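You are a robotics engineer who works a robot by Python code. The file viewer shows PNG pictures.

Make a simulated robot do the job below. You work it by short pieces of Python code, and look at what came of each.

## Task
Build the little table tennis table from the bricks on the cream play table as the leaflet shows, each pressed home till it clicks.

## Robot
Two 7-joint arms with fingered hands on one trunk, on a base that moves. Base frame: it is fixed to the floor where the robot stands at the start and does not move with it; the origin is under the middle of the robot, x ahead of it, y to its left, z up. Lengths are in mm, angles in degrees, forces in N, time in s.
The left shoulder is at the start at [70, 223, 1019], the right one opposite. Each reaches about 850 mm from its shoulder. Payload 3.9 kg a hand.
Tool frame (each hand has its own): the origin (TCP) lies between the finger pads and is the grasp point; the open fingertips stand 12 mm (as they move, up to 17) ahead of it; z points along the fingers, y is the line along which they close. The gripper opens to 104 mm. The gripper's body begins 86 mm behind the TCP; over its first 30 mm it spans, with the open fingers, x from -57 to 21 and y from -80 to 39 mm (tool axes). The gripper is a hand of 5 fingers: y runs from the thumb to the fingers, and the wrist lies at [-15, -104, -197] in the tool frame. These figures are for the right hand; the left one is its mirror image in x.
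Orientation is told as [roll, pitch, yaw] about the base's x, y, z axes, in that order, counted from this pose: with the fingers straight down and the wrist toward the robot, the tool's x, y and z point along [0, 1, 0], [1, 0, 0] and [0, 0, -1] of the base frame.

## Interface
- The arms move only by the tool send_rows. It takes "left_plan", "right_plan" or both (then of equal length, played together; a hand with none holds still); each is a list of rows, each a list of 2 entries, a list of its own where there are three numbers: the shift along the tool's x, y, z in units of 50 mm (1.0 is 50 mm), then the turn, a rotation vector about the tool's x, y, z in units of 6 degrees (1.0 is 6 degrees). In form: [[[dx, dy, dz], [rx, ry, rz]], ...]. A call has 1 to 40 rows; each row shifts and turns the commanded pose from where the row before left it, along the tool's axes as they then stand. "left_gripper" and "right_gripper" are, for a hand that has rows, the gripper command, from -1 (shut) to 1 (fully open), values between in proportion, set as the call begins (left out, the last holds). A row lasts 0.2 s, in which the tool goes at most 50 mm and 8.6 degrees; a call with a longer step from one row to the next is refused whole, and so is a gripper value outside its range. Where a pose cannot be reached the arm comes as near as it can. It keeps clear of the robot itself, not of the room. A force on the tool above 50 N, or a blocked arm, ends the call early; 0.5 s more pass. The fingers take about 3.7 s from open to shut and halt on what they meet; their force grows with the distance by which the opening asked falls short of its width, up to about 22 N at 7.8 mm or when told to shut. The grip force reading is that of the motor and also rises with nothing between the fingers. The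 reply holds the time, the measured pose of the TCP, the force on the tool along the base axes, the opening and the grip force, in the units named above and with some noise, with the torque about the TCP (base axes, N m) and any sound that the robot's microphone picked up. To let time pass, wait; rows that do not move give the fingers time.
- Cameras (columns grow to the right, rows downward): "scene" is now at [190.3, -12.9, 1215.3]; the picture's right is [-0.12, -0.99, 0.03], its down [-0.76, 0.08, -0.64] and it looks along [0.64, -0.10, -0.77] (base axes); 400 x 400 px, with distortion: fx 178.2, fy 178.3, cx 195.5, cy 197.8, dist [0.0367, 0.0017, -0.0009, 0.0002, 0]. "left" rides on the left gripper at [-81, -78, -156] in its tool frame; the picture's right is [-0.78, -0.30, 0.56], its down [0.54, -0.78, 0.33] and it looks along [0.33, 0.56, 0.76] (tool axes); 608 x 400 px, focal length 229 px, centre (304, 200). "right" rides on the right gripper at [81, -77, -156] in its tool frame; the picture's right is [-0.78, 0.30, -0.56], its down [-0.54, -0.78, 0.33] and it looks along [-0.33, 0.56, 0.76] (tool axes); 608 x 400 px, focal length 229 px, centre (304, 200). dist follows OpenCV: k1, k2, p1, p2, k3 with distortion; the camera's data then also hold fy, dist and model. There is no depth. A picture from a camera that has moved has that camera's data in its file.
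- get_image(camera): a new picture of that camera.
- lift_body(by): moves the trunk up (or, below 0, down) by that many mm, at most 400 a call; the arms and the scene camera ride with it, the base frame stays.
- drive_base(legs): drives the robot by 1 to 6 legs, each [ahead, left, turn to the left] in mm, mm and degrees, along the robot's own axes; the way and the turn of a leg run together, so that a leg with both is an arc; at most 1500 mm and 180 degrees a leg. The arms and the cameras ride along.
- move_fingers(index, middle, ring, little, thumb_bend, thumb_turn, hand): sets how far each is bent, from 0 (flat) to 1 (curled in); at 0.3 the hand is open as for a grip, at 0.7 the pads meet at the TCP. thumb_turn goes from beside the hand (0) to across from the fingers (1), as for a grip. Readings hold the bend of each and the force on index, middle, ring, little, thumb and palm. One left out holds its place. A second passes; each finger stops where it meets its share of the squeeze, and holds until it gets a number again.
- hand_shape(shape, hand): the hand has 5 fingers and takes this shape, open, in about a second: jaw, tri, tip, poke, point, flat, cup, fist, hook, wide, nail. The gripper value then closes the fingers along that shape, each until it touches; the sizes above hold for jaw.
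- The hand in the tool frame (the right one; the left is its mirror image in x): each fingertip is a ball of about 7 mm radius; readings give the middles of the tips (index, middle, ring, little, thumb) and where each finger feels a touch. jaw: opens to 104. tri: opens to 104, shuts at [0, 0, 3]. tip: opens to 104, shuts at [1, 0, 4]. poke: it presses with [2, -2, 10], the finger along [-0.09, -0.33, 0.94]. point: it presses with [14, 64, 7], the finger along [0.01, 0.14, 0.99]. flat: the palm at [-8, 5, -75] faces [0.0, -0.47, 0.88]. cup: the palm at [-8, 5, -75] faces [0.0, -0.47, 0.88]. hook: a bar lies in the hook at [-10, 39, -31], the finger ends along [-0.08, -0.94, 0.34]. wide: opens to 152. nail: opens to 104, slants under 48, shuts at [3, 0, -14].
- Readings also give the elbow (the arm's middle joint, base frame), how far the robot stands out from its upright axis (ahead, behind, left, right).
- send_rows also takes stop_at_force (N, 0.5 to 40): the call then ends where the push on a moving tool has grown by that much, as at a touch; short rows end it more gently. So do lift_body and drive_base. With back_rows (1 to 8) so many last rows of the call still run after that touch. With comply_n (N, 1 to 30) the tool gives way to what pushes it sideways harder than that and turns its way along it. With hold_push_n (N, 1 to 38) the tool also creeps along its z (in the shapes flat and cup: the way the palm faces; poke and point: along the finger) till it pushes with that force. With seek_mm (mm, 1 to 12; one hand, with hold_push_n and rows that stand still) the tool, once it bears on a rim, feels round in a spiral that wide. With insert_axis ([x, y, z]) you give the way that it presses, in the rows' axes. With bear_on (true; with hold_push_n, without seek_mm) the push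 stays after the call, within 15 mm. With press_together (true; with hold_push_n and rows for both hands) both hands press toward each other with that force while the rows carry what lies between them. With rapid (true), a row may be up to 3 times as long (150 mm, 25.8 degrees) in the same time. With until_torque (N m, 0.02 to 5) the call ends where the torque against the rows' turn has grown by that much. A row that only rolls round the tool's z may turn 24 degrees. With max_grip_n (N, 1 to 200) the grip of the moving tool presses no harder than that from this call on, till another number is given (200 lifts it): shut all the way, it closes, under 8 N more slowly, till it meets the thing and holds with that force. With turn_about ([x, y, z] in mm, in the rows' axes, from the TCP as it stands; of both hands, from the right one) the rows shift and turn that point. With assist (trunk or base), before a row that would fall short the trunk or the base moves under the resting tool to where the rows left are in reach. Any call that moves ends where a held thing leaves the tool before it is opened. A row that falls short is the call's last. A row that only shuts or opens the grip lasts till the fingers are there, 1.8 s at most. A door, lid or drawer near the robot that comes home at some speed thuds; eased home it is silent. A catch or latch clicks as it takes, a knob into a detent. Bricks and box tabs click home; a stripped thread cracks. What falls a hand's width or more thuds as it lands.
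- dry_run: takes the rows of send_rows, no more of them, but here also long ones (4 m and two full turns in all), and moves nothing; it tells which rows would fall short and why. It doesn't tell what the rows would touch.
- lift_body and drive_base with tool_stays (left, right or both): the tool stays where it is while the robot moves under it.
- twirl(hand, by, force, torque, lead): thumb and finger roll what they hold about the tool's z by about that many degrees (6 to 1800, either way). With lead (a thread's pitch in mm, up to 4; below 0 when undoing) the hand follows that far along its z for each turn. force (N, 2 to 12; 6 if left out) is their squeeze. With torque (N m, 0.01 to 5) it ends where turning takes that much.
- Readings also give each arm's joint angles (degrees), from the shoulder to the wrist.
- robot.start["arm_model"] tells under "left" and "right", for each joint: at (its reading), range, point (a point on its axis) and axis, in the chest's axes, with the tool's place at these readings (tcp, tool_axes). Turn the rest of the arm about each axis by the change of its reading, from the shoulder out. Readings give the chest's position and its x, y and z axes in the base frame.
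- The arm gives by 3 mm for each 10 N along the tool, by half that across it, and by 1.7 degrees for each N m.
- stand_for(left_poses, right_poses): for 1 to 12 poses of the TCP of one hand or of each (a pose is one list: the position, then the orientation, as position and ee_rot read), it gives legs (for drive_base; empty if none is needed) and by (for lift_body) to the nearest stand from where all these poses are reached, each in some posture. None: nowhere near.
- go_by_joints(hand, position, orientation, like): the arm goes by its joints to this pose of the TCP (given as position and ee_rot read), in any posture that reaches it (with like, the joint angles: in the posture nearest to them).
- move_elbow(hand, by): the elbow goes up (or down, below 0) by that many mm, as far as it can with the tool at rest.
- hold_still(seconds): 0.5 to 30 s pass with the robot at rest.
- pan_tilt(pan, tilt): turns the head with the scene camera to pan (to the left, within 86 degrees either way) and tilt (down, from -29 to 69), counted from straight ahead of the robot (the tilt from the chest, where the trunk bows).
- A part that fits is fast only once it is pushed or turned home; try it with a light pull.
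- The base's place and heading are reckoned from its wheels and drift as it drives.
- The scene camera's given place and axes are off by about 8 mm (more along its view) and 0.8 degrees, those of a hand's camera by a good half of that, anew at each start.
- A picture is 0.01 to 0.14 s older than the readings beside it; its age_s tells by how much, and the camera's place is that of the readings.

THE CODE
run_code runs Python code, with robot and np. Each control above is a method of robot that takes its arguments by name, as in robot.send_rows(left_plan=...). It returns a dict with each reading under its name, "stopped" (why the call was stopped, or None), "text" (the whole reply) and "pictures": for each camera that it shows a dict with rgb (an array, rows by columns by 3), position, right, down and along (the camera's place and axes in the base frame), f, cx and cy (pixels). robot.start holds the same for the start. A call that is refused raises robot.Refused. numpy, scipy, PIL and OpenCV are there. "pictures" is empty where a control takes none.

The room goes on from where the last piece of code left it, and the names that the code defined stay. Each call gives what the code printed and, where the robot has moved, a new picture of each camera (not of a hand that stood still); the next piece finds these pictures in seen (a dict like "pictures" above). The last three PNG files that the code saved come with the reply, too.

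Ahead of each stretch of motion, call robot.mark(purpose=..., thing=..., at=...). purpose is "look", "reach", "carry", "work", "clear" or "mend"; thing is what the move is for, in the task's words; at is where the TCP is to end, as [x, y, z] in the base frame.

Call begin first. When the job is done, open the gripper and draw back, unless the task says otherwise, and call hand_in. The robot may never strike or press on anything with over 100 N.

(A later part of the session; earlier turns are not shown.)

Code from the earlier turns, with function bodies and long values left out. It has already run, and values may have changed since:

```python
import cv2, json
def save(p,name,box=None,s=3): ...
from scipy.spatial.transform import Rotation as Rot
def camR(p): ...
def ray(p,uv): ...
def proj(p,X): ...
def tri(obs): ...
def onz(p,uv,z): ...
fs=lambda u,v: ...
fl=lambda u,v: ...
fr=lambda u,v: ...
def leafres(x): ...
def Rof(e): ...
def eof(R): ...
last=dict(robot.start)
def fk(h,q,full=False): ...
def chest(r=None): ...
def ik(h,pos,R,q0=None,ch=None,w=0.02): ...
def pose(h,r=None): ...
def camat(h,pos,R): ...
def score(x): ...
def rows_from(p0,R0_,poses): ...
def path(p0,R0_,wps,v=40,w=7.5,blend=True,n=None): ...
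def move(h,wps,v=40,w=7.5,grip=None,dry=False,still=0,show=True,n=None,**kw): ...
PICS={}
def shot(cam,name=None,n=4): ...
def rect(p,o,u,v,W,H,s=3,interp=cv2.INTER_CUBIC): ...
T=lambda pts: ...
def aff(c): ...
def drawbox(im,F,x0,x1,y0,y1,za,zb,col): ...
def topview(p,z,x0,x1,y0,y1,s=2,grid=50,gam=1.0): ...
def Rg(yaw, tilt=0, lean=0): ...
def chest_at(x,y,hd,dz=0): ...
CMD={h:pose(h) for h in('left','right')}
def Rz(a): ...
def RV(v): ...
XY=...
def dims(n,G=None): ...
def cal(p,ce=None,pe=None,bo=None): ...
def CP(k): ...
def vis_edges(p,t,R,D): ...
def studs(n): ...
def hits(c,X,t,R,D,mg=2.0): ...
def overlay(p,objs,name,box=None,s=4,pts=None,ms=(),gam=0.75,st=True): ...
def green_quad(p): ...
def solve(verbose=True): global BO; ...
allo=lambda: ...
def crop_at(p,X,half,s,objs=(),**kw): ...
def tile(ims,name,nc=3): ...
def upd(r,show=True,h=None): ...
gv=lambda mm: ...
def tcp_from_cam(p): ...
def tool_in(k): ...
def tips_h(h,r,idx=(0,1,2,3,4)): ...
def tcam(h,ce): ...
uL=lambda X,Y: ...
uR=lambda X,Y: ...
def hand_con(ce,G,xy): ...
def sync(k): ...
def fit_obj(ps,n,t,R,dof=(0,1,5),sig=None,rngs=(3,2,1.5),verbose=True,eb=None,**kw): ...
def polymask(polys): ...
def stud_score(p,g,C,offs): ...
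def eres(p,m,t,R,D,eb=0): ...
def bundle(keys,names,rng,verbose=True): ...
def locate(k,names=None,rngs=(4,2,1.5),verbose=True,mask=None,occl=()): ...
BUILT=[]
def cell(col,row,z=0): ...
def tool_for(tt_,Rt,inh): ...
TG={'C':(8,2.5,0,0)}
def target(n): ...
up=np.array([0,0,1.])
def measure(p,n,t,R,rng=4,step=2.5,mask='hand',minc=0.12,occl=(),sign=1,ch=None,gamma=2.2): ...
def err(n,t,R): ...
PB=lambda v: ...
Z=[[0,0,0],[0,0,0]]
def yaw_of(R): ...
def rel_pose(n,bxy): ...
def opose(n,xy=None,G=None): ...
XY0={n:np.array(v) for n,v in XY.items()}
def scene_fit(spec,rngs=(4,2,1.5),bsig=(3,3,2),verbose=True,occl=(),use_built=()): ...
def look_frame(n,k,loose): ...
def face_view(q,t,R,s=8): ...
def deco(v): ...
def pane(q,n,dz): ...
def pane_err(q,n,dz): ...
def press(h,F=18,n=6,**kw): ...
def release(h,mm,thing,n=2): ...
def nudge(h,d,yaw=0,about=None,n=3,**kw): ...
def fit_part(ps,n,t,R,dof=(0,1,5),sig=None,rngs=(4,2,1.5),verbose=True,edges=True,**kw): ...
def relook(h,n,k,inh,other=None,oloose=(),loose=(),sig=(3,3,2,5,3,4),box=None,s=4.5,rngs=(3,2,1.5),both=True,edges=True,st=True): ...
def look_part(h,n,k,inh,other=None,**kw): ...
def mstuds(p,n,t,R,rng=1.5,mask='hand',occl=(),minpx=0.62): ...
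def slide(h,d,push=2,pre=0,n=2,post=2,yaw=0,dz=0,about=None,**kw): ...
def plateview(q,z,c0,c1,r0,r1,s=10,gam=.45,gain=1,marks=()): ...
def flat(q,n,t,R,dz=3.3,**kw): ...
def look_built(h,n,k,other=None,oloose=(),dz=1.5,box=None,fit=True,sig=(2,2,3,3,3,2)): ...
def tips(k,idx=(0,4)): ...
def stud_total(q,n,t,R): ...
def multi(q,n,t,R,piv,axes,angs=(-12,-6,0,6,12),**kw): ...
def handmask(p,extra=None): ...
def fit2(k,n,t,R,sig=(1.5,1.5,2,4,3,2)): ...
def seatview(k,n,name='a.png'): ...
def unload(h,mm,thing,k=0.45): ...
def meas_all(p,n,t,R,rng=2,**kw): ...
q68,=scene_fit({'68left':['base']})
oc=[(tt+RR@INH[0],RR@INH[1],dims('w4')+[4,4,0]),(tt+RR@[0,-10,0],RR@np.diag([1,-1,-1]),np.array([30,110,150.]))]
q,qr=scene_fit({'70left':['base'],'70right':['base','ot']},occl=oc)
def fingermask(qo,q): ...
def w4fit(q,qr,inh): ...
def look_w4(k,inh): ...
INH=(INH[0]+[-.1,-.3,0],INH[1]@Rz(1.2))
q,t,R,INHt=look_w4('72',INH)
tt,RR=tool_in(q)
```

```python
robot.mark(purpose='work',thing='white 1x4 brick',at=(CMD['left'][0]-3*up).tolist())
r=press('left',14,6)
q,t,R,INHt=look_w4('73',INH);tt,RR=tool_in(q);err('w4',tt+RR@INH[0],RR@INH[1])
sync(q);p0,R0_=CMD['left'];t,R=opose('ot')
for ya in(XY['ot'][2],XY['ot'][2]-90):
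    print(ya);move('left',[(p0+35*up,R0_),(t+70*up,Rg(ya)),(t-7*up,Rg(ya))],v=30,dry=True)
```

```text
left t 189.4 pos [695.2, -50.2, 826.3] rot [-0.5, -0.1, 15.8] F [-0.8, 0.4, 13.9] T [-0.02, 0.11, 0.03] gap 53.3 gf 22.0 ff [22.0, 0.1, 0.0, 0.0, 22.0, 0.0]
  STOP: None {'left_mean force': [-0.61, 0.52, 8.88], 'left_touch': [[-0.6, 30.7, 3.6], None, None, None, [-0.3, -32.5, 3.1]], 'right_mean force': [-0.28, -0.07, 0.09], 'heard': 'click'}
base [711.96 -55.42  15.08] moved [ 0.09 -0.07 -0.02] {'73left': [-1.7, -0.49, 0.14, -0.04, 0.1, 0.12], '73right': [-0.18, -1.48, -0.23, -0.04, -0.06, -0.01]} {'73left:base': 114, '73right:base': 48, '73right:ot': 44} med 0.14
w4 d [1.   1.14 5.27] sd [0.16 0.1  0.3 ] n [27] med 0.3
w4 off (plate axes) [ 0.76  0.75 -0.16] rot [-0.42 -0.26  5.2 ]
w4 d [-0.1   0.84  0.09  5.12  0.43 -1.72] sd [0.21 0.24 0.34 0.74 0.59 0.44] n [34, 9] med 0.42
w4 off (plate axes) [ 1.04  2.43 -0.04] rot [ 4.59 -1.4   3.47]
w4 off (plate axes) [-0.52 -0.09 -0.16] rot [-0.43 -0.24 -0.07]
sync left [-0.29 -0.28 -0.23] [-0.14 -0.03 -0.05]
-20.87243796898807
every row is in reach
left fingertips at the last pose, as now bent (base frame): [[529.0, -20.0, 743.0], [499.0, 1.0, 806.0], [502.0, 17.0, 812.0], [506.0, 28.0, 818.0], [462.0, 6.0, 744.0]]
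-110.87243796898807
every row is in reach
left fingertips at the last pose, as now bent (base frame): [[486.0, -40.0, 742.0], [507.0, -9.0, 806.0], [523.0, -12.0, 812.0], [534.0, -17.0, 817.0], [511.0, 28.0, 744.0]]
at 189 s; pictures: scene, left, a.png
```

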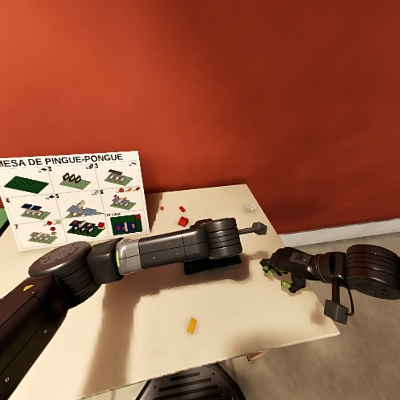

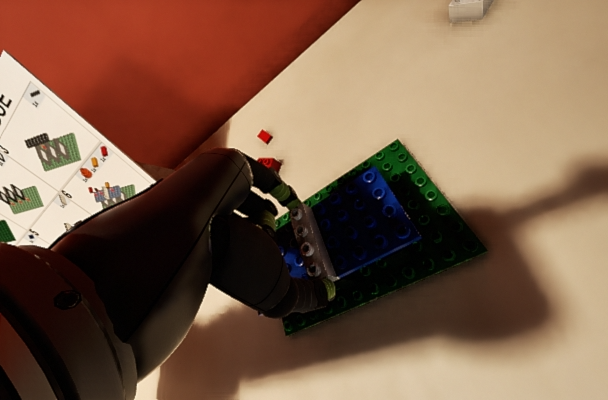

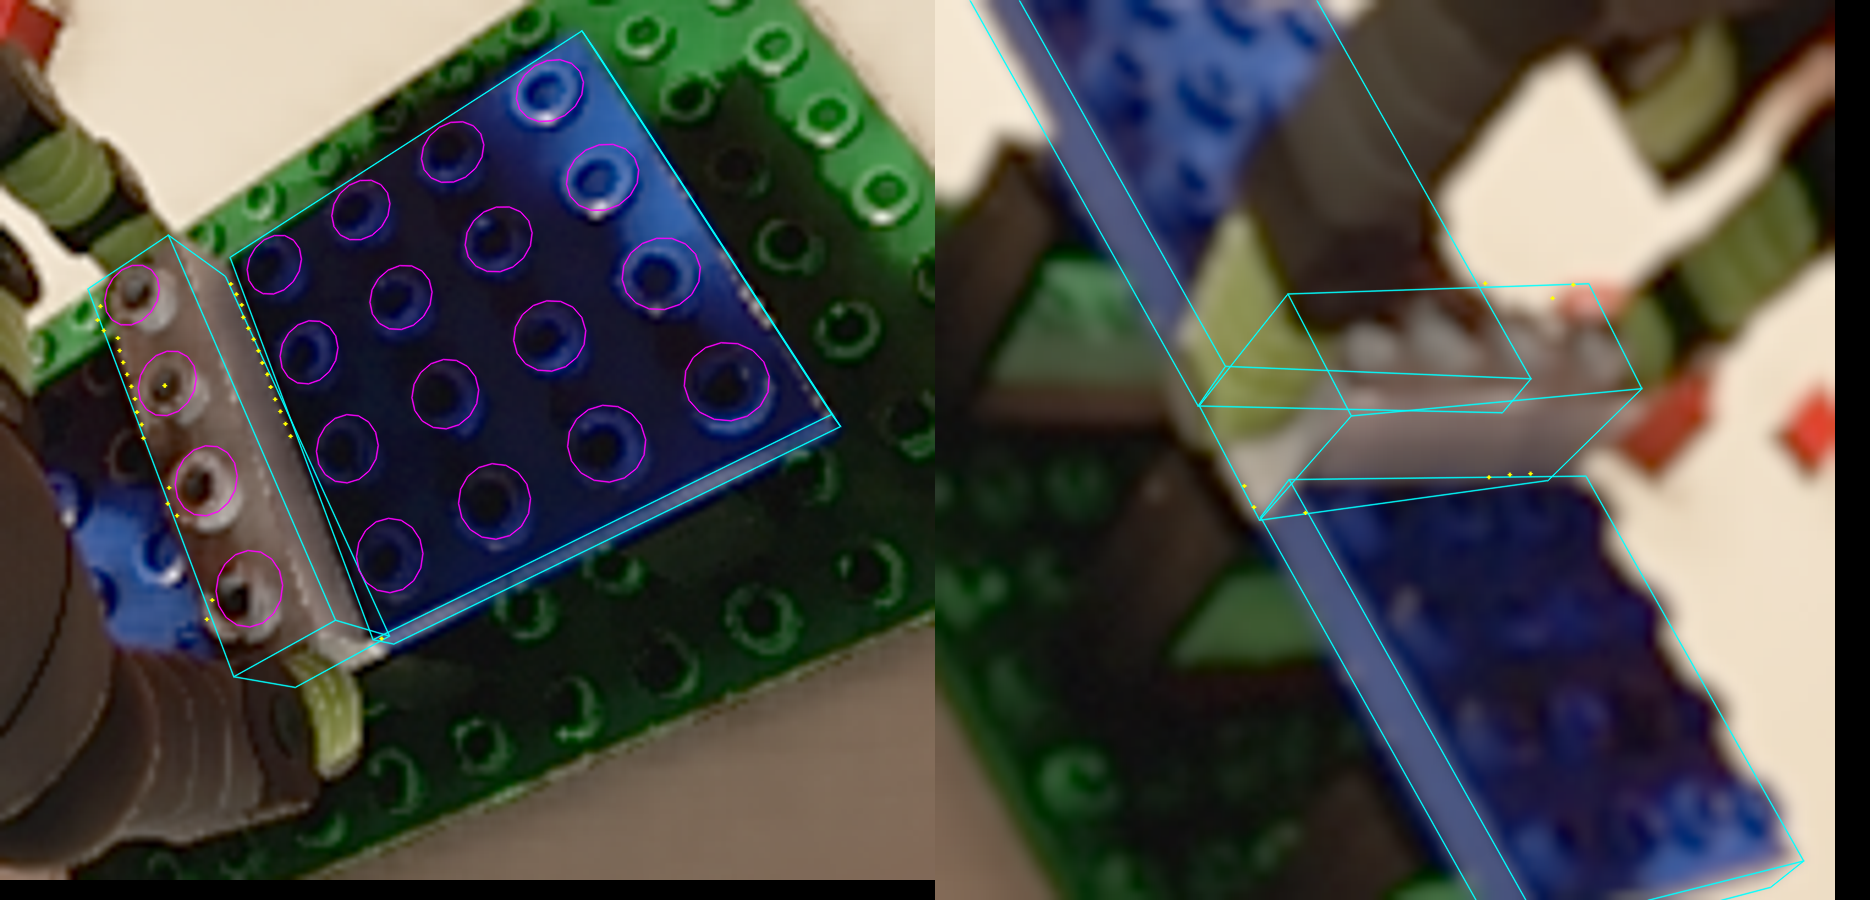

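```python
BUILT.append('w4');unload('left',80,'white 1x4 brick',k=0.5)
p0,R0_=CMD['left'];assert last['left_finger_gap']>68
t,R=opose('ot');Rt=Rg(XY['ot'][2]);g1=t-Rt@[-1.2,-0.8,0]
robot.mark(purpose='reach',thing='orange 1x2 tile',at=(g1-7*up).tolist())
move('left',[(p0+32*up,R0_),(np.r_[560,-22,850],Rg(-10)),(g1+35*up,Rt)],v=30)
upd(robot.hand_shape(shape='nail',hand='left'),h='left')
move('left',[(g1+22*up,Rt)],n=3,still=4,grip=gv(42));print(last['left_fingertips'],last['left_joint angles'])
assert last['left_finger_gap']<47
shot('left','74left',16);PICS['74left']['mask']=handmask(PICS['74left']);q=locate('74left',['ot'],rngs=(8,4,2,1.5));tt,RR=tool_in(q)
t,R,ms=fit_part([q],'ot',t,R);XY['ot']=np.array([t[0],t[1],yaw_of(R)]);print(RR.T@(t-tt),yaw_of(R)-eof(RR)[2])
overlay(q,[('ot',t,R)],'a.png',(240,150,400,340),4,pts=tips(q),gam=.7,ms=ms)
```

```text
left t 190.5 pos [695.8, -49.9, 825.3] rot [-0.2, 0.2, 15.8] F [-0.2, -0.2, -0.1] T [0.01, 0.01, 0.01] gap 78.5 gf 0.1 ff [0.0, 0.0, 0.0, 0.0, 0.0, 0.0]
  STOP: None {'left_mean force': [-0.23, 0.26, 0.5], 'right_mean force': [0.03, -0.1, -0.3]}
left t 193.2 pos [499.9, -5.7, 794.3] rot [0.4, 0.3, -21.0] F [-0.7, 0.8, -0.6] T [0.06, 0.02, -0.01] gap 78.4 gf 0.1 ff [0.0, 0.1, 0.0, 0.1, 0.0, 0.1]
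left t 194.1 pos [500.1, -5.7, 794.5] rot [0.4, 0.3, -20.9] F [0.2, 1.1, 0.3] T [-0.03, 0.01, 0.02] gap 92.7 gf 0.0 ff [0.0, 0.0, 0.0, 0.0, 0.0, 0.0]
left t 195.6 pos [500.3, -6.5, 783.6] rot [0.4, 0.3, -20.9] F [-0.5, -0.6, 0.1] T [-0.01, -0.04, -0.02] gap 42.9 gf 0.0 ff [0.0, 0.1, 0.0, 0.0, 0.0, 0.1]
  STOP: None {'left_mean force': [-0.24, -0.08, -0.07], 'right_mean force': [0.31, -0.25, -0.06]}
[[-0.3, 27.9, -13.6], [9.2, -4.2, -47.2], [25.5, -7.0, -56.1], [35.8, -8.1, -62.2], [-1.4, -29.2, -15.2]] [67.5, 17.1, -103.7, 136.2, 19.4, -94.1, 87.3]
74left pe [-0.21  0.08 -0.07  0.    0.01  0.  ] {'ot': 3} med 0.04
ot d [ 0.45 -0.2   4.8 ] sd [1.71 4.7  2.06] n [3] med 0.11
[-2.18 -2.26 22.79] 4.96946828556537
at 196 s; pictures: scene, left, a.png
```

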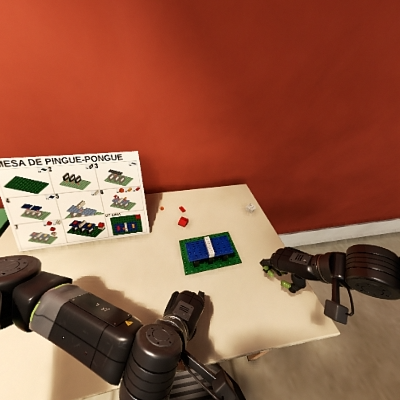

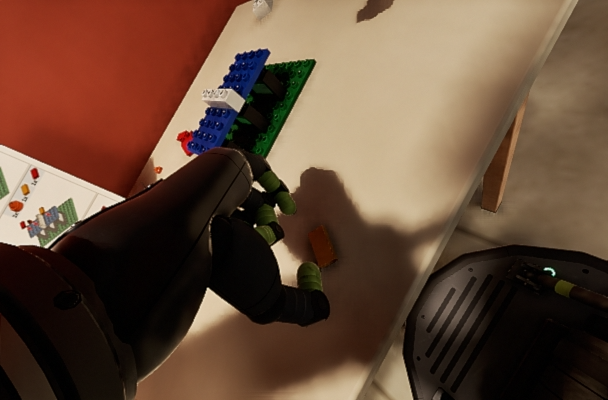

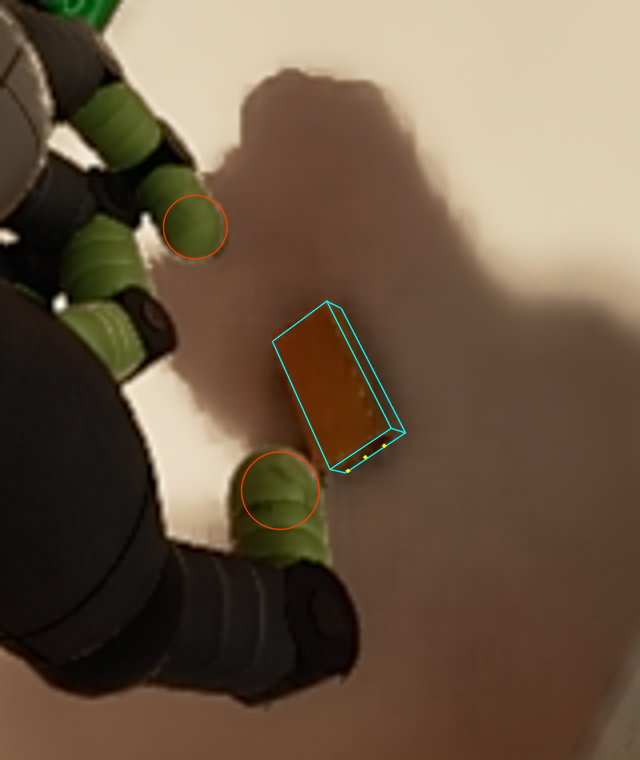

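```python
def chroma(q,kind):
    im=q['rgb'];R_,G_,B_=im[...,0],im[...,1],im[...,2]
    f={'o':(R_-B_)/(R_+B_+15),'r':(R_-G_)/(R_+G_+15),'ob':(R_-B_)/150+.3,'rb':(R_-.5*G_-.5*B_)/150+.3}[kind]
    c=dict(q);c['rgb']=np.repeat(np.clip(f*255,0,255)[...,None],3,2).astype(np.float32);return c
def fit_col(qs,n,t,R,kind,**kw):
    return fit_obj([chroma(q,kind) for q in qs],n,t,R,ch=[1,0,0],gamma=1,sign=-1,minc=0.04,**{'eb':0,**kw})
XY['ot']=XY0['ot'].copy();q=locate('74left',['base'],rngs=(4,2,1.5));tt,RR=tool_in(q)
t,R,ms=fit_col([q],'ot',*opose('ot'),'o',rngs=(4,3,2));XY['ot']=np.array([t[0],t[1],XY0['ot'][2]]);print(RR.T@(t-tt),yaw_of(R)-eof(RR)[2])
overlay(q,[('ot',t,R)],'a.png',(280,200,360,290),7,pts=tips(q),gam=.6,ms=ms)
```

```text
74left pe [-0.74 -0.26 -0.98 -0.05  0.07  0.  ] {'base': 38} med 0.09
ot d [ 0.35  0.35 -0.14] sd [0.1  0.1  0.53] n [37] med 0.34
[-0.98 -2.07 21.74] 0.02875165584226025
at 196 s; pictures: a.png
```

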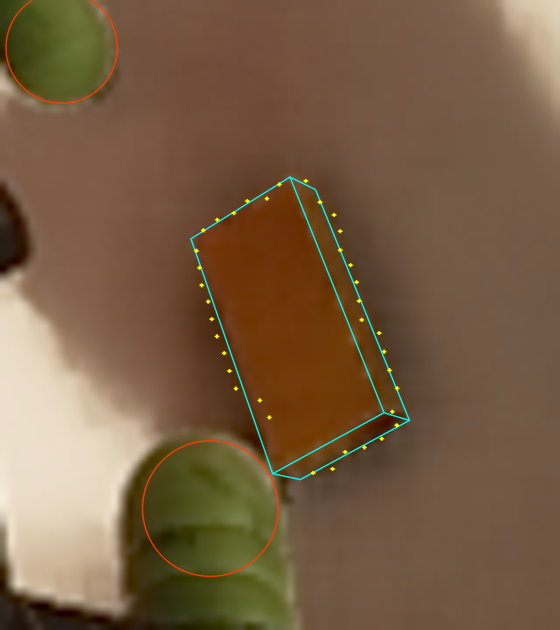

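```python
sync(q);g1=t-Rt@[-1.0,-1.0,0]
move('left',[(g1-1*up,Rt)],v=12)
shot('left','75left',16);PICS['75left']['mask']=handmask(PICS['75left']);q=locate('75left',['base']);tt,RR=tool_in(q)
t,R,ms=fit_col([q],'ot',*opose('ot'),'o',rngs=(4,3,2));o=RR.T@(t-tt);print(o)
assert abs(o[0]+1)<3.5 and abs(o[1]+1)<3.5
r=upd(robot.send_rows(left_plan=[[[(o[0]+1)/50,(o[1]+1)/50,min(4,o[2]+5)/50],[0,0,0]]]+[Z]*5,hold_push_n=3),h='left')
assert max(last['left_finger forces'])>0.5
r=press('left',3,6,left_gripper=-1,max_grip_n=5);print(last['left_fingertips'])
shot('left','76left',16);PICS['76left']['mask']=handmask(PICS['76left']);q=locate('76left',['base']);tt,RR=tool_in(q)
t,R,ms=fit_col([q],'ot',*opose('ot'),'o',rngs=(4,3,2));INH=(RR.T@(t-tt),RR.T@R);print(INH[0],yaw_of(R)-eof(RR)[2])
overlay(q,[('ot',t,R)],'a.png',(260,185,350,290),6,pts=tips(q),gam=.6,ms=ms)
```

```text
sync left [ 1.5  -0.37 -0.26] [ 0.16  0.13 -0.17]
left t 196.6 pos [498.1, -6.2, 760.8] rot [0.4, 0.3, -20.9] F [-0.6, 0.1, -0.2] T [-0.01, -0.02, -0.02] gap 41.9 gf 0.0 ff [0.0, 0.1, 0.0, 0.1, 0.0, 0.0]
75left pe [-0.19 -0.12 -0.23 -0.01  0.01 -0.02] {'base': 37} med 0.07
ot d [-0.63 -0.87 -0.38] sd [0.13 0.09 0.44] n [40] med 0.36
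[-1.64 -0.8   0.05]
left t 198.0 pos [499.3, -6.5, 752.9] rot [0.3, 0.0, -20.8] F [1.9, 1.1, 3.5] T [-0.03, -0.07, -0.01] gap 42.5 gf 0.1 ff [3.5, 0.0, 0.1, 0.0, 0.3, 0.0]
  STOP: None {'left_mean force': [0.31, 0.01, 1.63], 'left_touch': [[-4.8, 25.0, -6.9], None, None, None, None], 'right_mean force': [-0.1, 0.17, 0.02]}
left t 200.4 pos [498.1, -7.0, 752.5] rot [0.3, 0.1, -20.9] F [0.6, -0.1, 3.5] T [-0.05, 0.0, -0.01] gap 27.5 gf 5.4 ff [7.4, 0.0, 0.1, 0.1, 6.4, 0.0]
  STOP: None {'left_mean force': [-0.39, 0.03, 2.86], 'left_touch': [[-0.8, 14.9, -10.1], None, None, None, [-1.3, -14.9, -10.1]], 'right_mean force': [0.21, 0.11, -0.01]}
[[-1.7, 20.2, -14.6], [9.5, -2.5, -56.7], [24.8, -6.0, -64.9], [37.1, -5.4, -68.9], [-1.4, -21.4, -15.3]]
76left pe [-0.6  -0.01 -0.61 -0.01 -0.01  0.01] {'base': 39} med 0.09
ot d [-1.86 -0.75 -1.49] sd [0.22 0.11 0.47] n [21] med 0.17
[-1.39 -1.46 -8.42] -1.3114601948331703
at 200 s; pictures: scene, left, a.png
```

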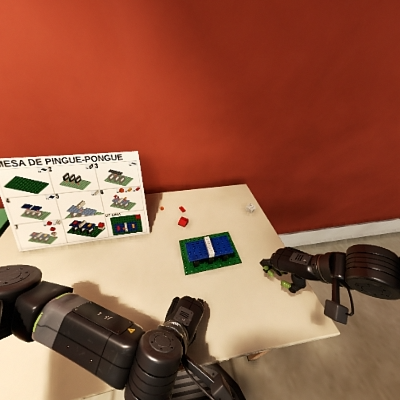

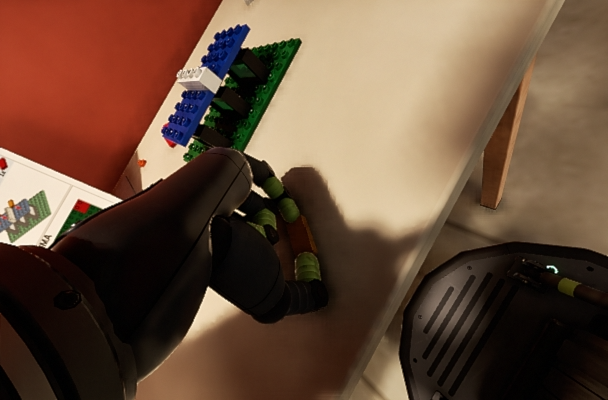

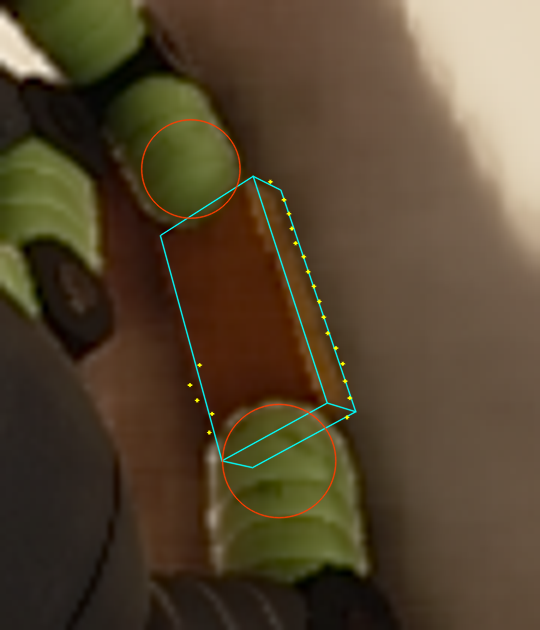

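```python
INH=(np.array([-1.0,-1.2,-7.2]),INH[1]);sync(q);p0,R0_=CMD['left'];pt,Rt=tool_for(*target('ot'),INH);print(pt,eof(Rt))
robot.mark(purpose='carry',thing='orange 1x2 tile',at=pt.tolist())
r=move('left',[(p0+20*up,R0_)],v=8);assert not r['stopped'] and last['left_finger forces'][0]>2
wp=[(np.r_[560,-35,pt[2]+26],Rg(-8)),(pt+26*up,Rt),(pt+14*up,Rt)]
r=move('left',wp+[(pt-8*up,Rt)],v=25,dry=True);assert 'every row' in r['text']
r=move('left',wp,v=25);print(last['left_fingertips'],last['left_joint angles'])
def top_scene(h,n,k,inh,other,oloose=()):
    shot(h,k+h,24);p=PICS[k+h];p['mask']=handmask(p,[(n,*inh)] if inh else None);spec={k+h:['base']}
    if other:shot(other,k+other,16);PICS[k+other]['mask']=handmask(PICS[k+other]);spec[k+other]=['base']+list(oloose)
    tt,RR=tool_in(cal(p));oc=[(tt+RR@[0,-10,0],RR@np.diag([1,-1,-1]),np.array([30,110,150.]))]
    qs=scene_fit(spec,occl=oc,rngs=(6,3,2,1.5));q=qs[0]
    # local reference: the blue plates' studs, 0.6 mm higher than nominal
    ds=[];tg=target(n)[0]
    for b in('b1','b2'):
        tb_,Rb=opose(b);tb_=tb_+.6*up;m=mstuds(q,b,tb_,Rb,rng=1.75,occl=[(*opose(x),dims(x)) for x in('w4','ot','rt','ball') if x in BUILT]+([] if inh else[(tg+3*up,Rb,dims(n))]))
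        for row in m[::2]:
            C=tb_+Rb@(row[:3]*dims(b))
            if np.linalg.norm(C-tg)<75:ds.append(Rb.T@(onz(q,row[3:5],C[2])-C))
    d=np.median(ds,0) if len(ds)>2 else np.zeros(3);print('blue studs',len(ds),d,np.std(ds,0) if len(ds) else '');q['ref']=d+[0,0,.6];q['mask']=handmask(p)
    return qs
def err2(q,n,t,R):
    tg,Rg_=target(n);o=Rz(XY['base'][2]).T@(t-tg)-q['ref'];w=np.degrees(Rot.from_matrix(Rg_.T@R).as_rotvec());print(n,'OFF',o,'rot',w);return o,w
q,qr=top_scene('left','ot','77',INH,'right');tt,RR=tool_in(q);t,R=tt+RR@INH[0],RR@INH[1];err2(q,'ot',t,R)
qr['mask']=fingermask(qr,q)
t,R,ms=fit_obj([q,qr],'ot',t,R,dof=range(6),sig=(1.5,1.5,1.5,3,3,3),ch=[1,0,0],sign=-1);err2(q,'ot',t,R);print(RR.T@(t-tt))
tile([overlay(q,[('ot',t,R),('b2',*opose('b2'))],None,(255,170,385,300),7,gam=.5,ms=ms[:1]),crop_at(qr,t,38,12,objs=[('ot',t,R)],gam=.5,ms=ms[1:])],'a.png')
```

```text
sync left [-0.47 -0.79 -0.84] [-0.15  0.11 -0.15]
[707.76 -96.9  810.48] [ 0.12  0.15 16.39]
left t 201.5 pos [499.5, -6.5, 772.1] rot [0.4, 0.3, -20.8] F [-0.1, 0.1, 0.6] T [0.0, 0.03, 0.0] gap 27.2 gf 4.9 ff [4.9, 0.1, 0.0, 0.0, 4.8, 0.0]
  STOP: None {'left_touch': [[-1.0, 14.6, -10.9], None, None, None, [0.2, -15.3, -10.1]]}
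every row is in reach
left fingertips at the last pose, as now bent (base frame): [[729.0, -91.0, 816.0], [704.0, -87.0, 859.0], [697.0, -73.0, 866.0], [693.0, -61.0, 871.0], [689.0, -103.0, 817.0]]
left t 204.3 pos [710.9, -95.1, 826.2] rot [0.5, 0.1, 16.8] F [0.1, 0.5, 0.3] T [0.01, 0.01, 0.0] gap 27.2 gf 4.3 ff [4.9, 0.0, 0.0, 0.0, 4.8, 0.0]
  STOP: None {'left_touch': [[-0.1, 15.8, -11.3], None, None, None, [-0.5, -16.0, -10.3]]}
[[-1.7, 20.2, -14.6], [9.5, -2.5, -56.7], [24.8, -6.0, -64.9], [37.1, -5.4, -68.9], [-1.4, -21.4, -15.3]] [77.6, -9.3, -89.8, 84.0, 36.3, -97.2, 97.1]
base [714.02 -53.94  15.05] moved [ 2.07  1.48 -0.03] {'77left': [-0.44, 0.12, -0.44, -0.03, 0.07, 0.02], '77right': [0.21, -0.28, 0.05, -0.02, -0.01, -0.03]} {'77left:base': 78, '77right:base': 48} med 0.11
blue studs 3 [-0.16  0.36  0.  ] [0.83 0.47 0.  ]
ot OFF [ 1.93  0.31 14.61] rot [0.24 0.15 0.32]
ot d [ 0.24  0.61  0.25  0.1  -0.11  1.39] sd [0.42 0.64 1.02 2.75 1.84 0.84] n [18, 1] med 0.09
ot OFF [ 2.33  0.84 14.86] rot [0.3  0.02 1.71]
[-0.48 -0.79 -7.45]
at 204 s; pictures: scene, left, a.png
```

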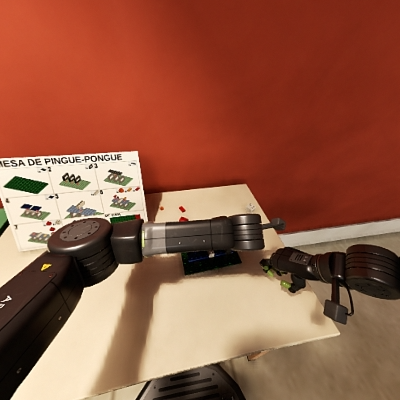

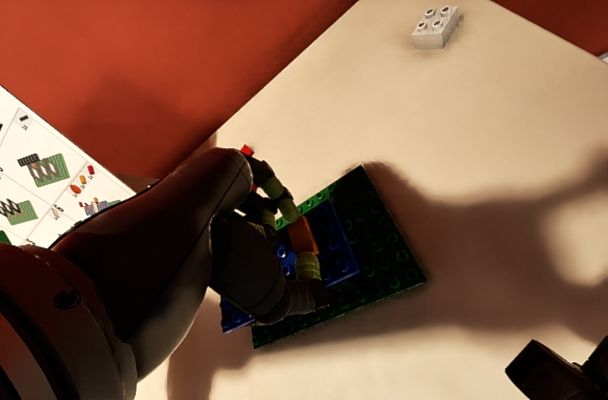

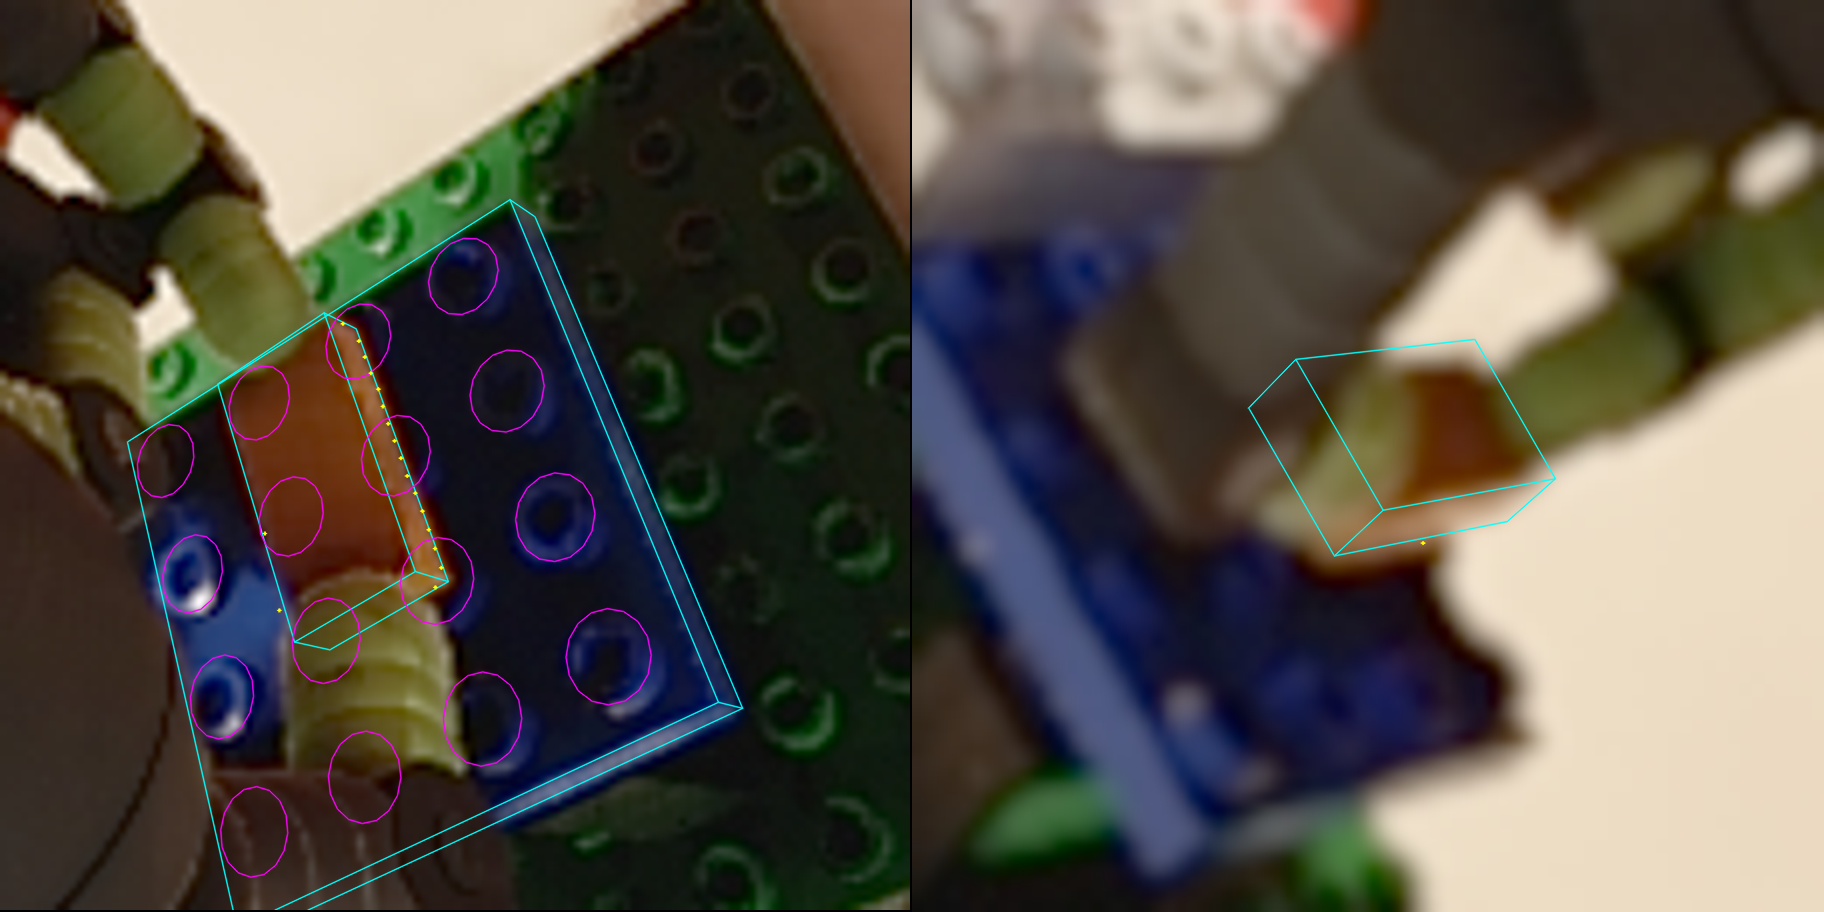

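```python
import inspect
print(t,R,yaw_of(R),INH); err2(q,'ot',t,R)
tile([crop_at(q,t+3*up,50,8,objs=[('ot',t,R)],gam=.6),crop_at(qr,t,50,8,objs=[('ot',t,R),('ot',*target('ot'))],gam=.6)],'a.png')
```

```text
[710.74 -95.   833.14] [[ 0.96 -0.29  0.  ]
 [ 0.29  0.96 -0.  ]
 [-0.    0.01  1.  ]] 16.759309007221937 (array([-1. , -1.2, -7.2]), array([[-0.02,  1.  ,  0.  ],
       [ 1.  ,  0.02, -0.  ],
       [-0.  ,  0.  , -1.  ]]))
ot OFF [ 2.33  0.84 14.86] rot [0.3  0.02 1.71]
at 204 s; pictures: a.png
```

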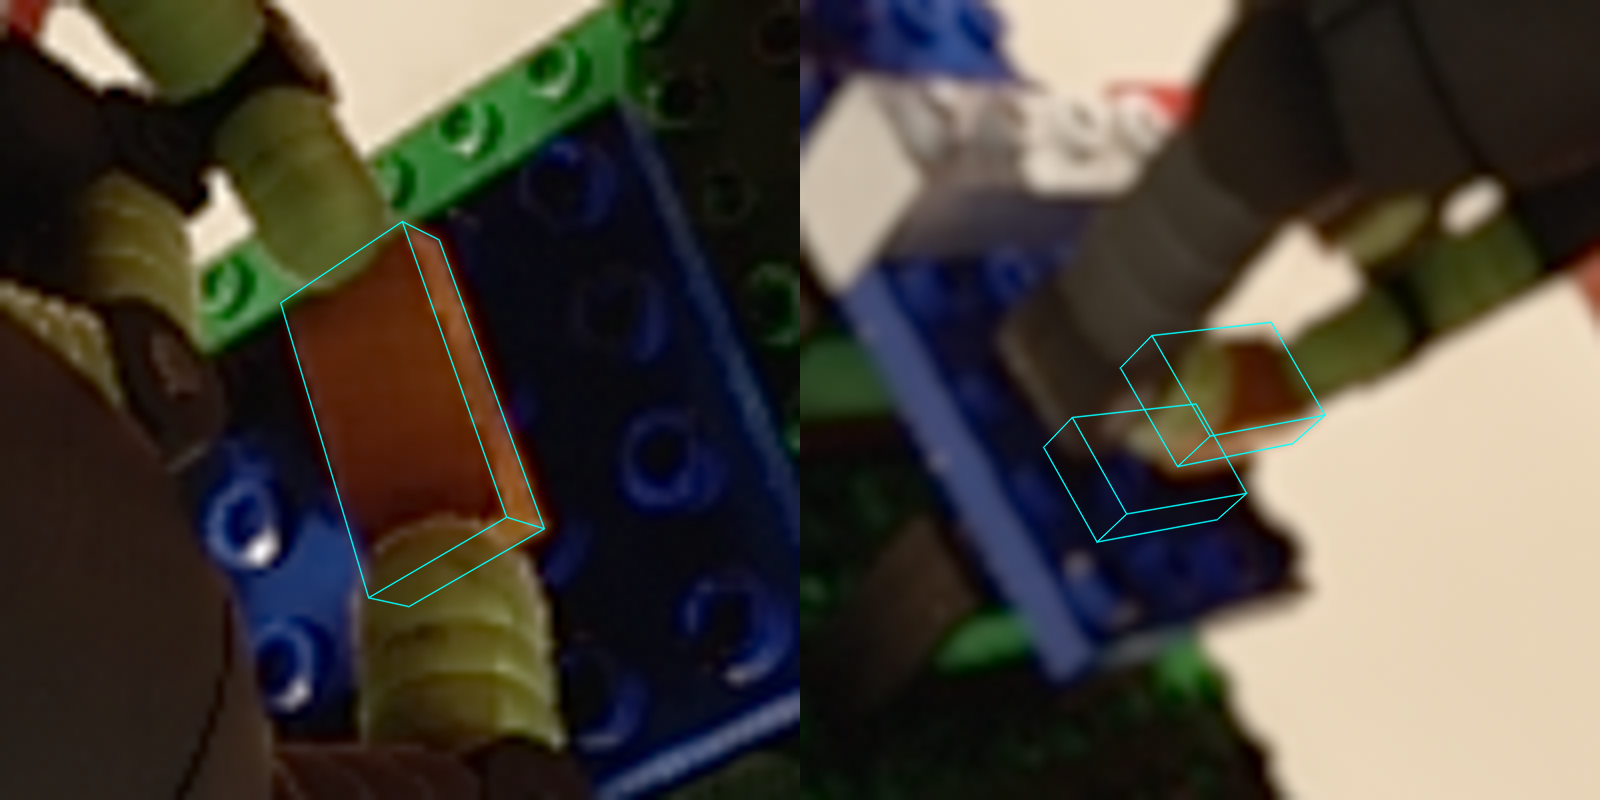

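```python
sync(q)
tg=tool_for(*target('ot'),INH)[0]
robot.mark(purpose='carry',thing='orange tile (bat)',at=tg.tolist())
r=slide('left',(-2.6,-1.0),yaw=-1.3,dz=-5,post=5,push=2)
print(last['left_fingertips'])
qs=top_scene('left','ot','78',INH,'right');q,qr=qs
tt,RR=tool_in(q);t=tt+RR@INH[0];R=RR@INH[1];err2(q,'ot',t,R)
t,R,ms=fit_col([q],'ot',t,R,'o');err2(q,'ot',t,R)
tile([crop_at(q,t+3*up,50,8,objs=[('ot',t,R)],gam=.6),crop_at(qr,t,50,8,objs=[('ot',t,R)],gam=.6)],'a.png')
```

```text
sync left [3.55 2.61 1.21] [0.19 0.2  0.29]
left t 206.2 pos [707.3, -95.7, 813.9] rot [0.3, 0.3, 15.6] F [-0.8, 0.1, 1.4] T [0.01, -0.04, -0.03] gap 27.2 gf 5.0 ff [6.3, 0.0, 0.1, 0.0, 5.6, 0.0]
  STOP: None {'left_mean force': [0.04, 0.13, 0.32], 'left_touch': [[-0.2, 15.8, -10.3], None, None, None, [-0.7, -15.9, -10.5]], 'right_mean force': [-0.17, 0.32, -0.01]}
[[-1.7, 20.2, -14.6], [9.5, -2.5, -56.7], [24.8, -6.0, -64.9], [37.1, -5.4, -68.9], [-1.4, -21.4, -15.3]]
base [713.83 -53.82  15.03] moved [-0.19  0.12 -0.02] {'78left': [0.03, 0.07, 1.07, -0.01, -0.0, 0.02], '78right': [-0.01, -0.08, 0.0, 0.01, 0.01, -0.03]} {'78left:base': 75, '78right:base': 49} med 0.12
blue studs 1 [0. 0. 0.] [0. 0. 0.]
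ot OFF [-1.21 -0.67  3.87] rot [-0.03  0.11 -0.84]
ot d [-0.02 -0.2   1.78] sd [0.18 0.09 0.43] n [24] med 0.15
ot OFF [-1.28 -0.85  3.87] rot [-0.03  0.11  0.94]
at 206 s; pictures: scene, left, a.png
```

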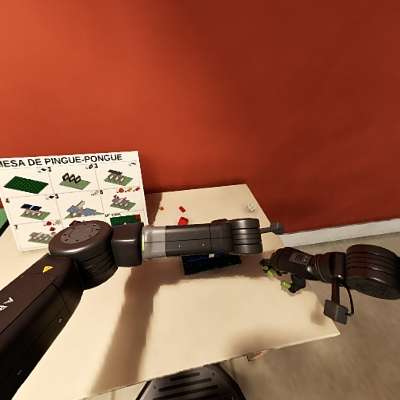

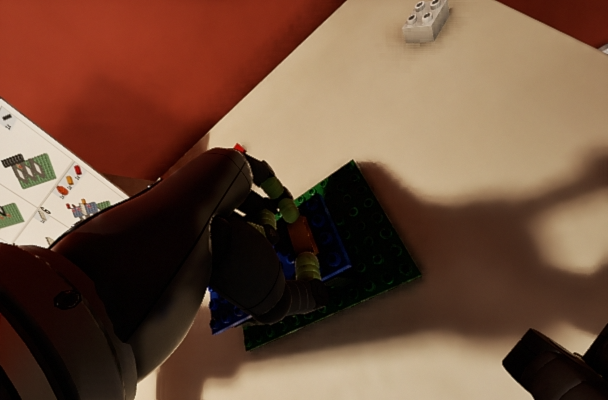

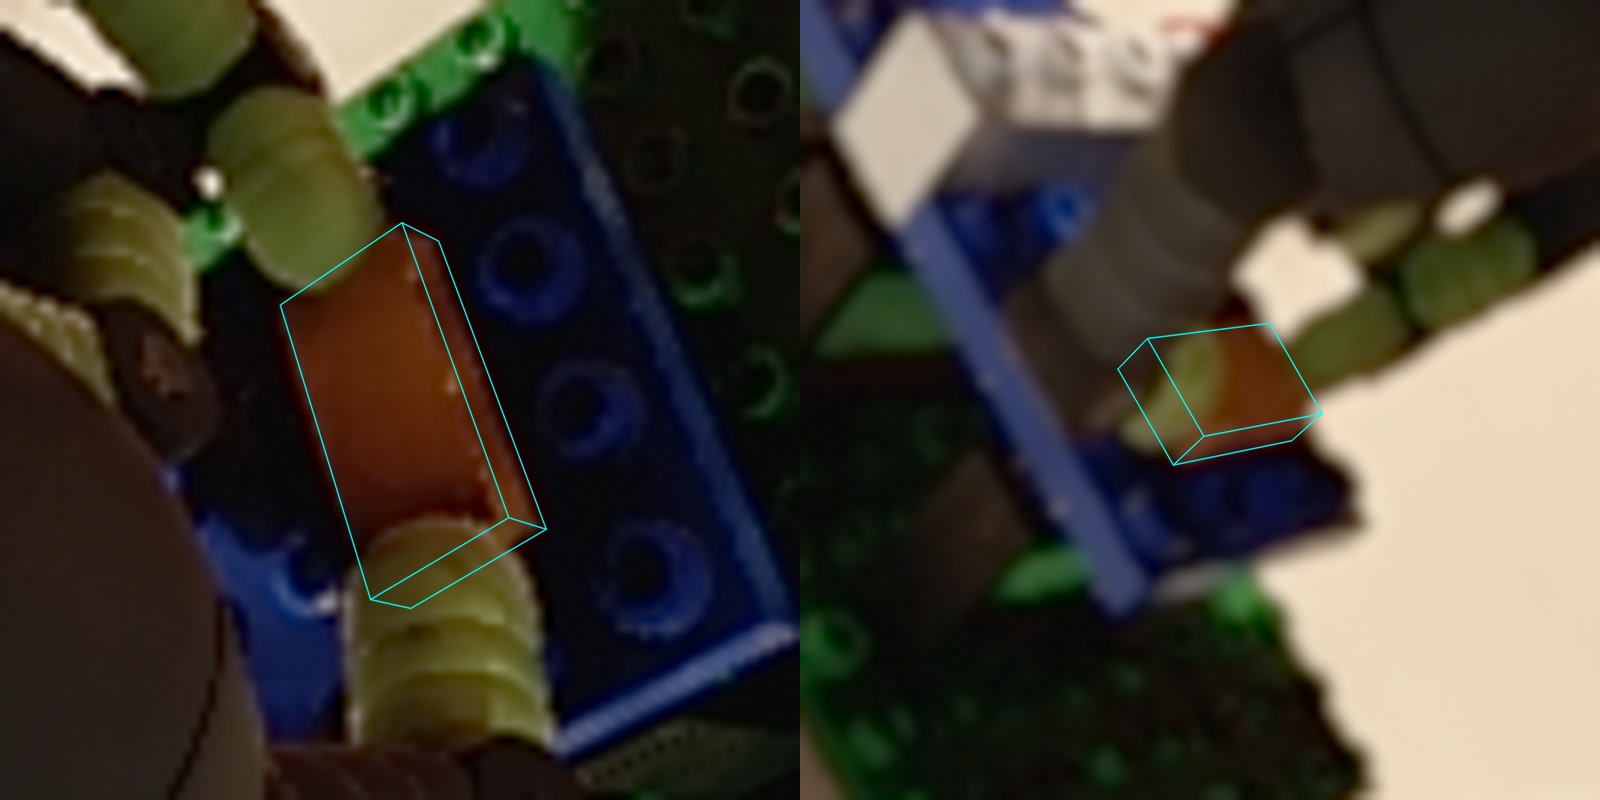

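```python
def rectify(q,C,yaw,z,half=40,s=12,gam=.5,gain=1.,ch=None):
    "top view at height z about C, plate axes: up = far, left = left"
    n=int(2*half*s);a=(half-(np.arange(n)+.5)/s);A,B=np.meshgrid(a,a,indexing='ij');Rr=Rz(yaw)
    P=np.array([C[0],C[1],z])+A[...,None]*Rr[:,0]+B[...,None]*Rr[:,1];uv=proj(q,P.reshape(-1,3)).reshape(n,n,2).astype(np.float32)
    im=cv2.remap(q['rgb'].astype(np.float32),uv[...,0],uv[...,1],cv2.INTER_CUBIC)
    if ch is not None:im=np.repeat((im@np.array(ch,np.float32))[...,None],3,2)
    return (np.clip(im*gain/255,0,1)**gam*255).astype(np.uint8).copy()
def gridview(q,n,zs=(4.1,6.4+3.9),half=36,s=12,**kw):
    tg,Rt=target(n);ims=[];c0,r0=TG[n][:2];D=dims(n)
    for i,z in enumerate(zs):
        im=rectify(q,tg,XY['base'][2],tg[2]+z,half,s,**kw);U=lambda a,b:(int(round(((half-b)*s-.5)*16)),int(round(((half-a)*s-.5)*16)))
        if i==0:
            for c in range(12):
                for r in range(8):cv2.circle(im,U((r-r0)*16,-(c-c0)*16),int(4.8*s*16),(255,255,0),1,cv2.LINE_AA,4)
        cv2.rectangle(im,U(D[0]/2,D[1]/2),U(-D[0]/2,-D[1]/2),(0,255,255),1,cv2.LINE_AA,4);ims.append(im)
    return ims
tile(gridview(q,'ot',gain=2.5),'a.png')
```

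```text
at 206 s; pictures: a.png
```

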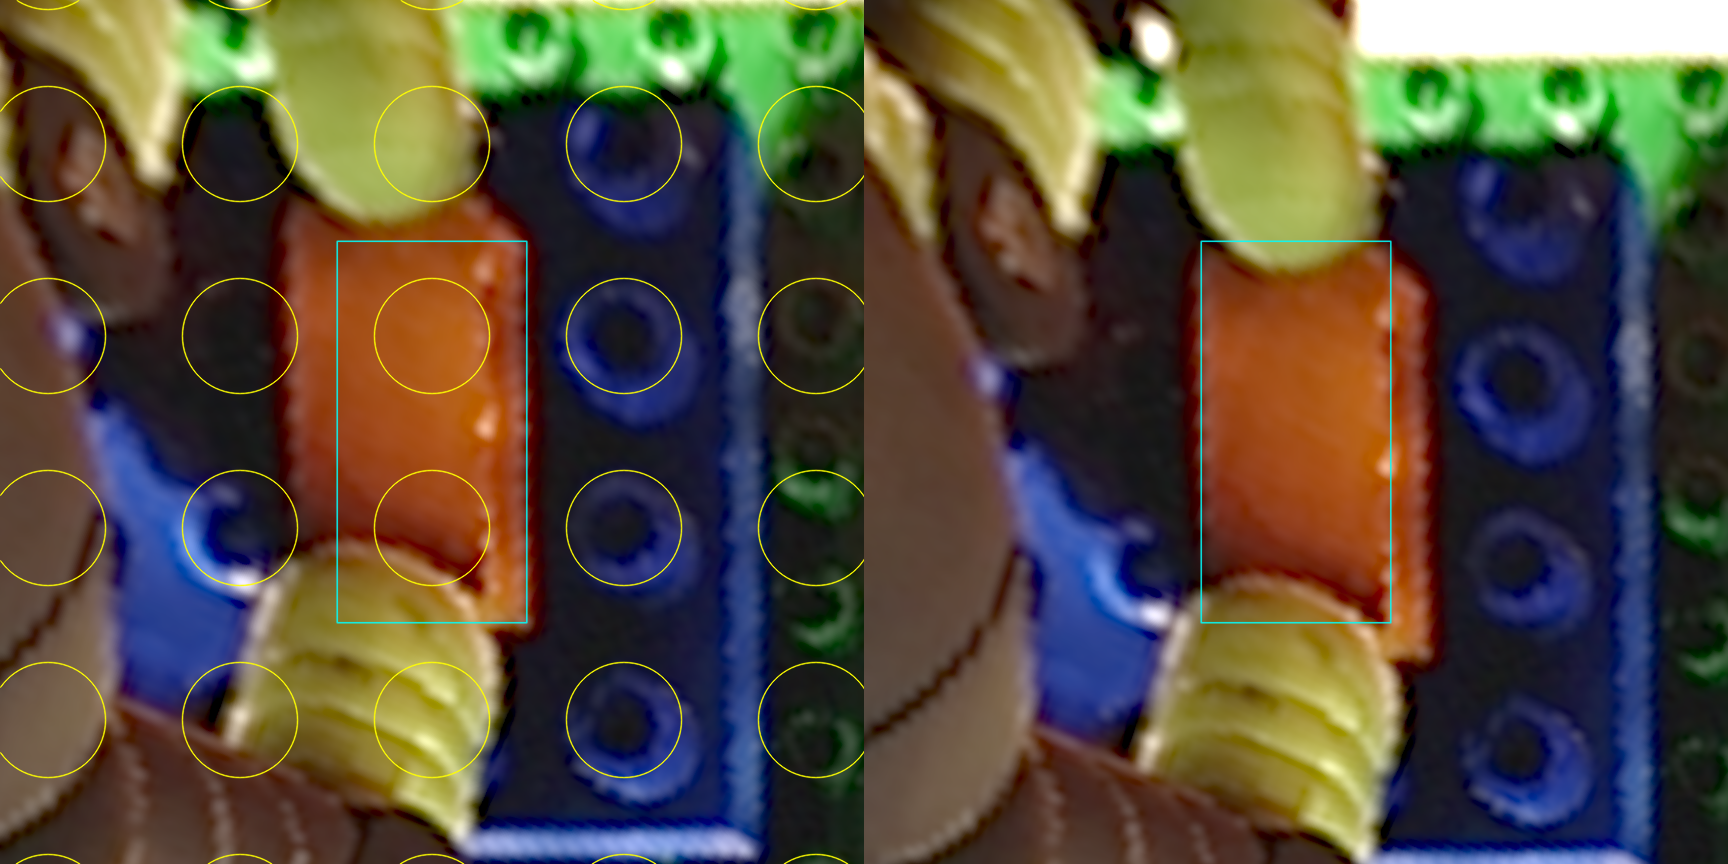

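```python
sync(q)
r=slide('left',(0.9,0.1),yaw=-1.2,post=4,push=2.5)
print(last['left_fingertips'])
qs=top_scene('left','ot','79',INH,'right');q,qr=qs
tt,RR=tool_in(q);t=tt+RR@INH[0];R=RR@INH[1];err2(q,'ot',t,R)
t,R,ms=fit_col([q],'ot',t,R,'o');err2(q,'ot',t,R)
tile(gridview(q,'ot',gain=2.5),'a.png')
tile([crop_at(qr,t,50,8,objs=[('ot',t,R)],gam=.6),crop_at(qr,t,50,8,gam=.6)],'b.png')
```

```text
sync left [ 1.31 -0.57  1.05] [-0.19 -0.1  -0.1 ]
left t 207.6 pos [707.4, -95.6, 813.7] rot [0.4, 0.1, 14.3] F [-1.2, 1.2, 2.0] T [0.03, -0.05, 0.02] gap 27.3 gf 5.1 ff [6.8, 0.0, 0.0, 0.0, 6.2, 0.0]
  STOP: None {'left_mean force': [-1.11, 0.29, 2.43], 'left_touch': [[-1.4, 17.2, -10.4], None, None, None, [-0.9, -16.2, -9.9]], 'right_mean force': [0.08, 0.35, 0.04]}
[[-1.7, 20.2, -14.6], [9.5, -2.5, -56.7], [24.8, -6.0, -64.9], [37.1, -5.4, -68.9], [-3.5, -21.6, -15.2]]
base [713.37 -53.74  15.01] moved [-0.46  0.08 -0.01] {'79left': [0.36, 0.03, 0.69, -0.03, 0.01, 0.03], '79right': [-0.31, -0.04, -0.15, 0.03, 0.03, -0.03]} {'79left:base': 77, '79right:base': 50} med 0.12
blue studs 1 [0. 0. 0.] [0. 0. 0.]
ot OFF [-0.99 -0.55  3.56] rot [ 0.03 -0.02 -2.06]
ot d [-0.09 -0.35  2.52] sd [0.25 0.1  0.46] n [24] med 0.17
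ot OFF [-1.16 -0.87  3.56] rot [ 0.03 -0.02  0.46]
at 208 s; pictures: scene, a.png, b.png
```

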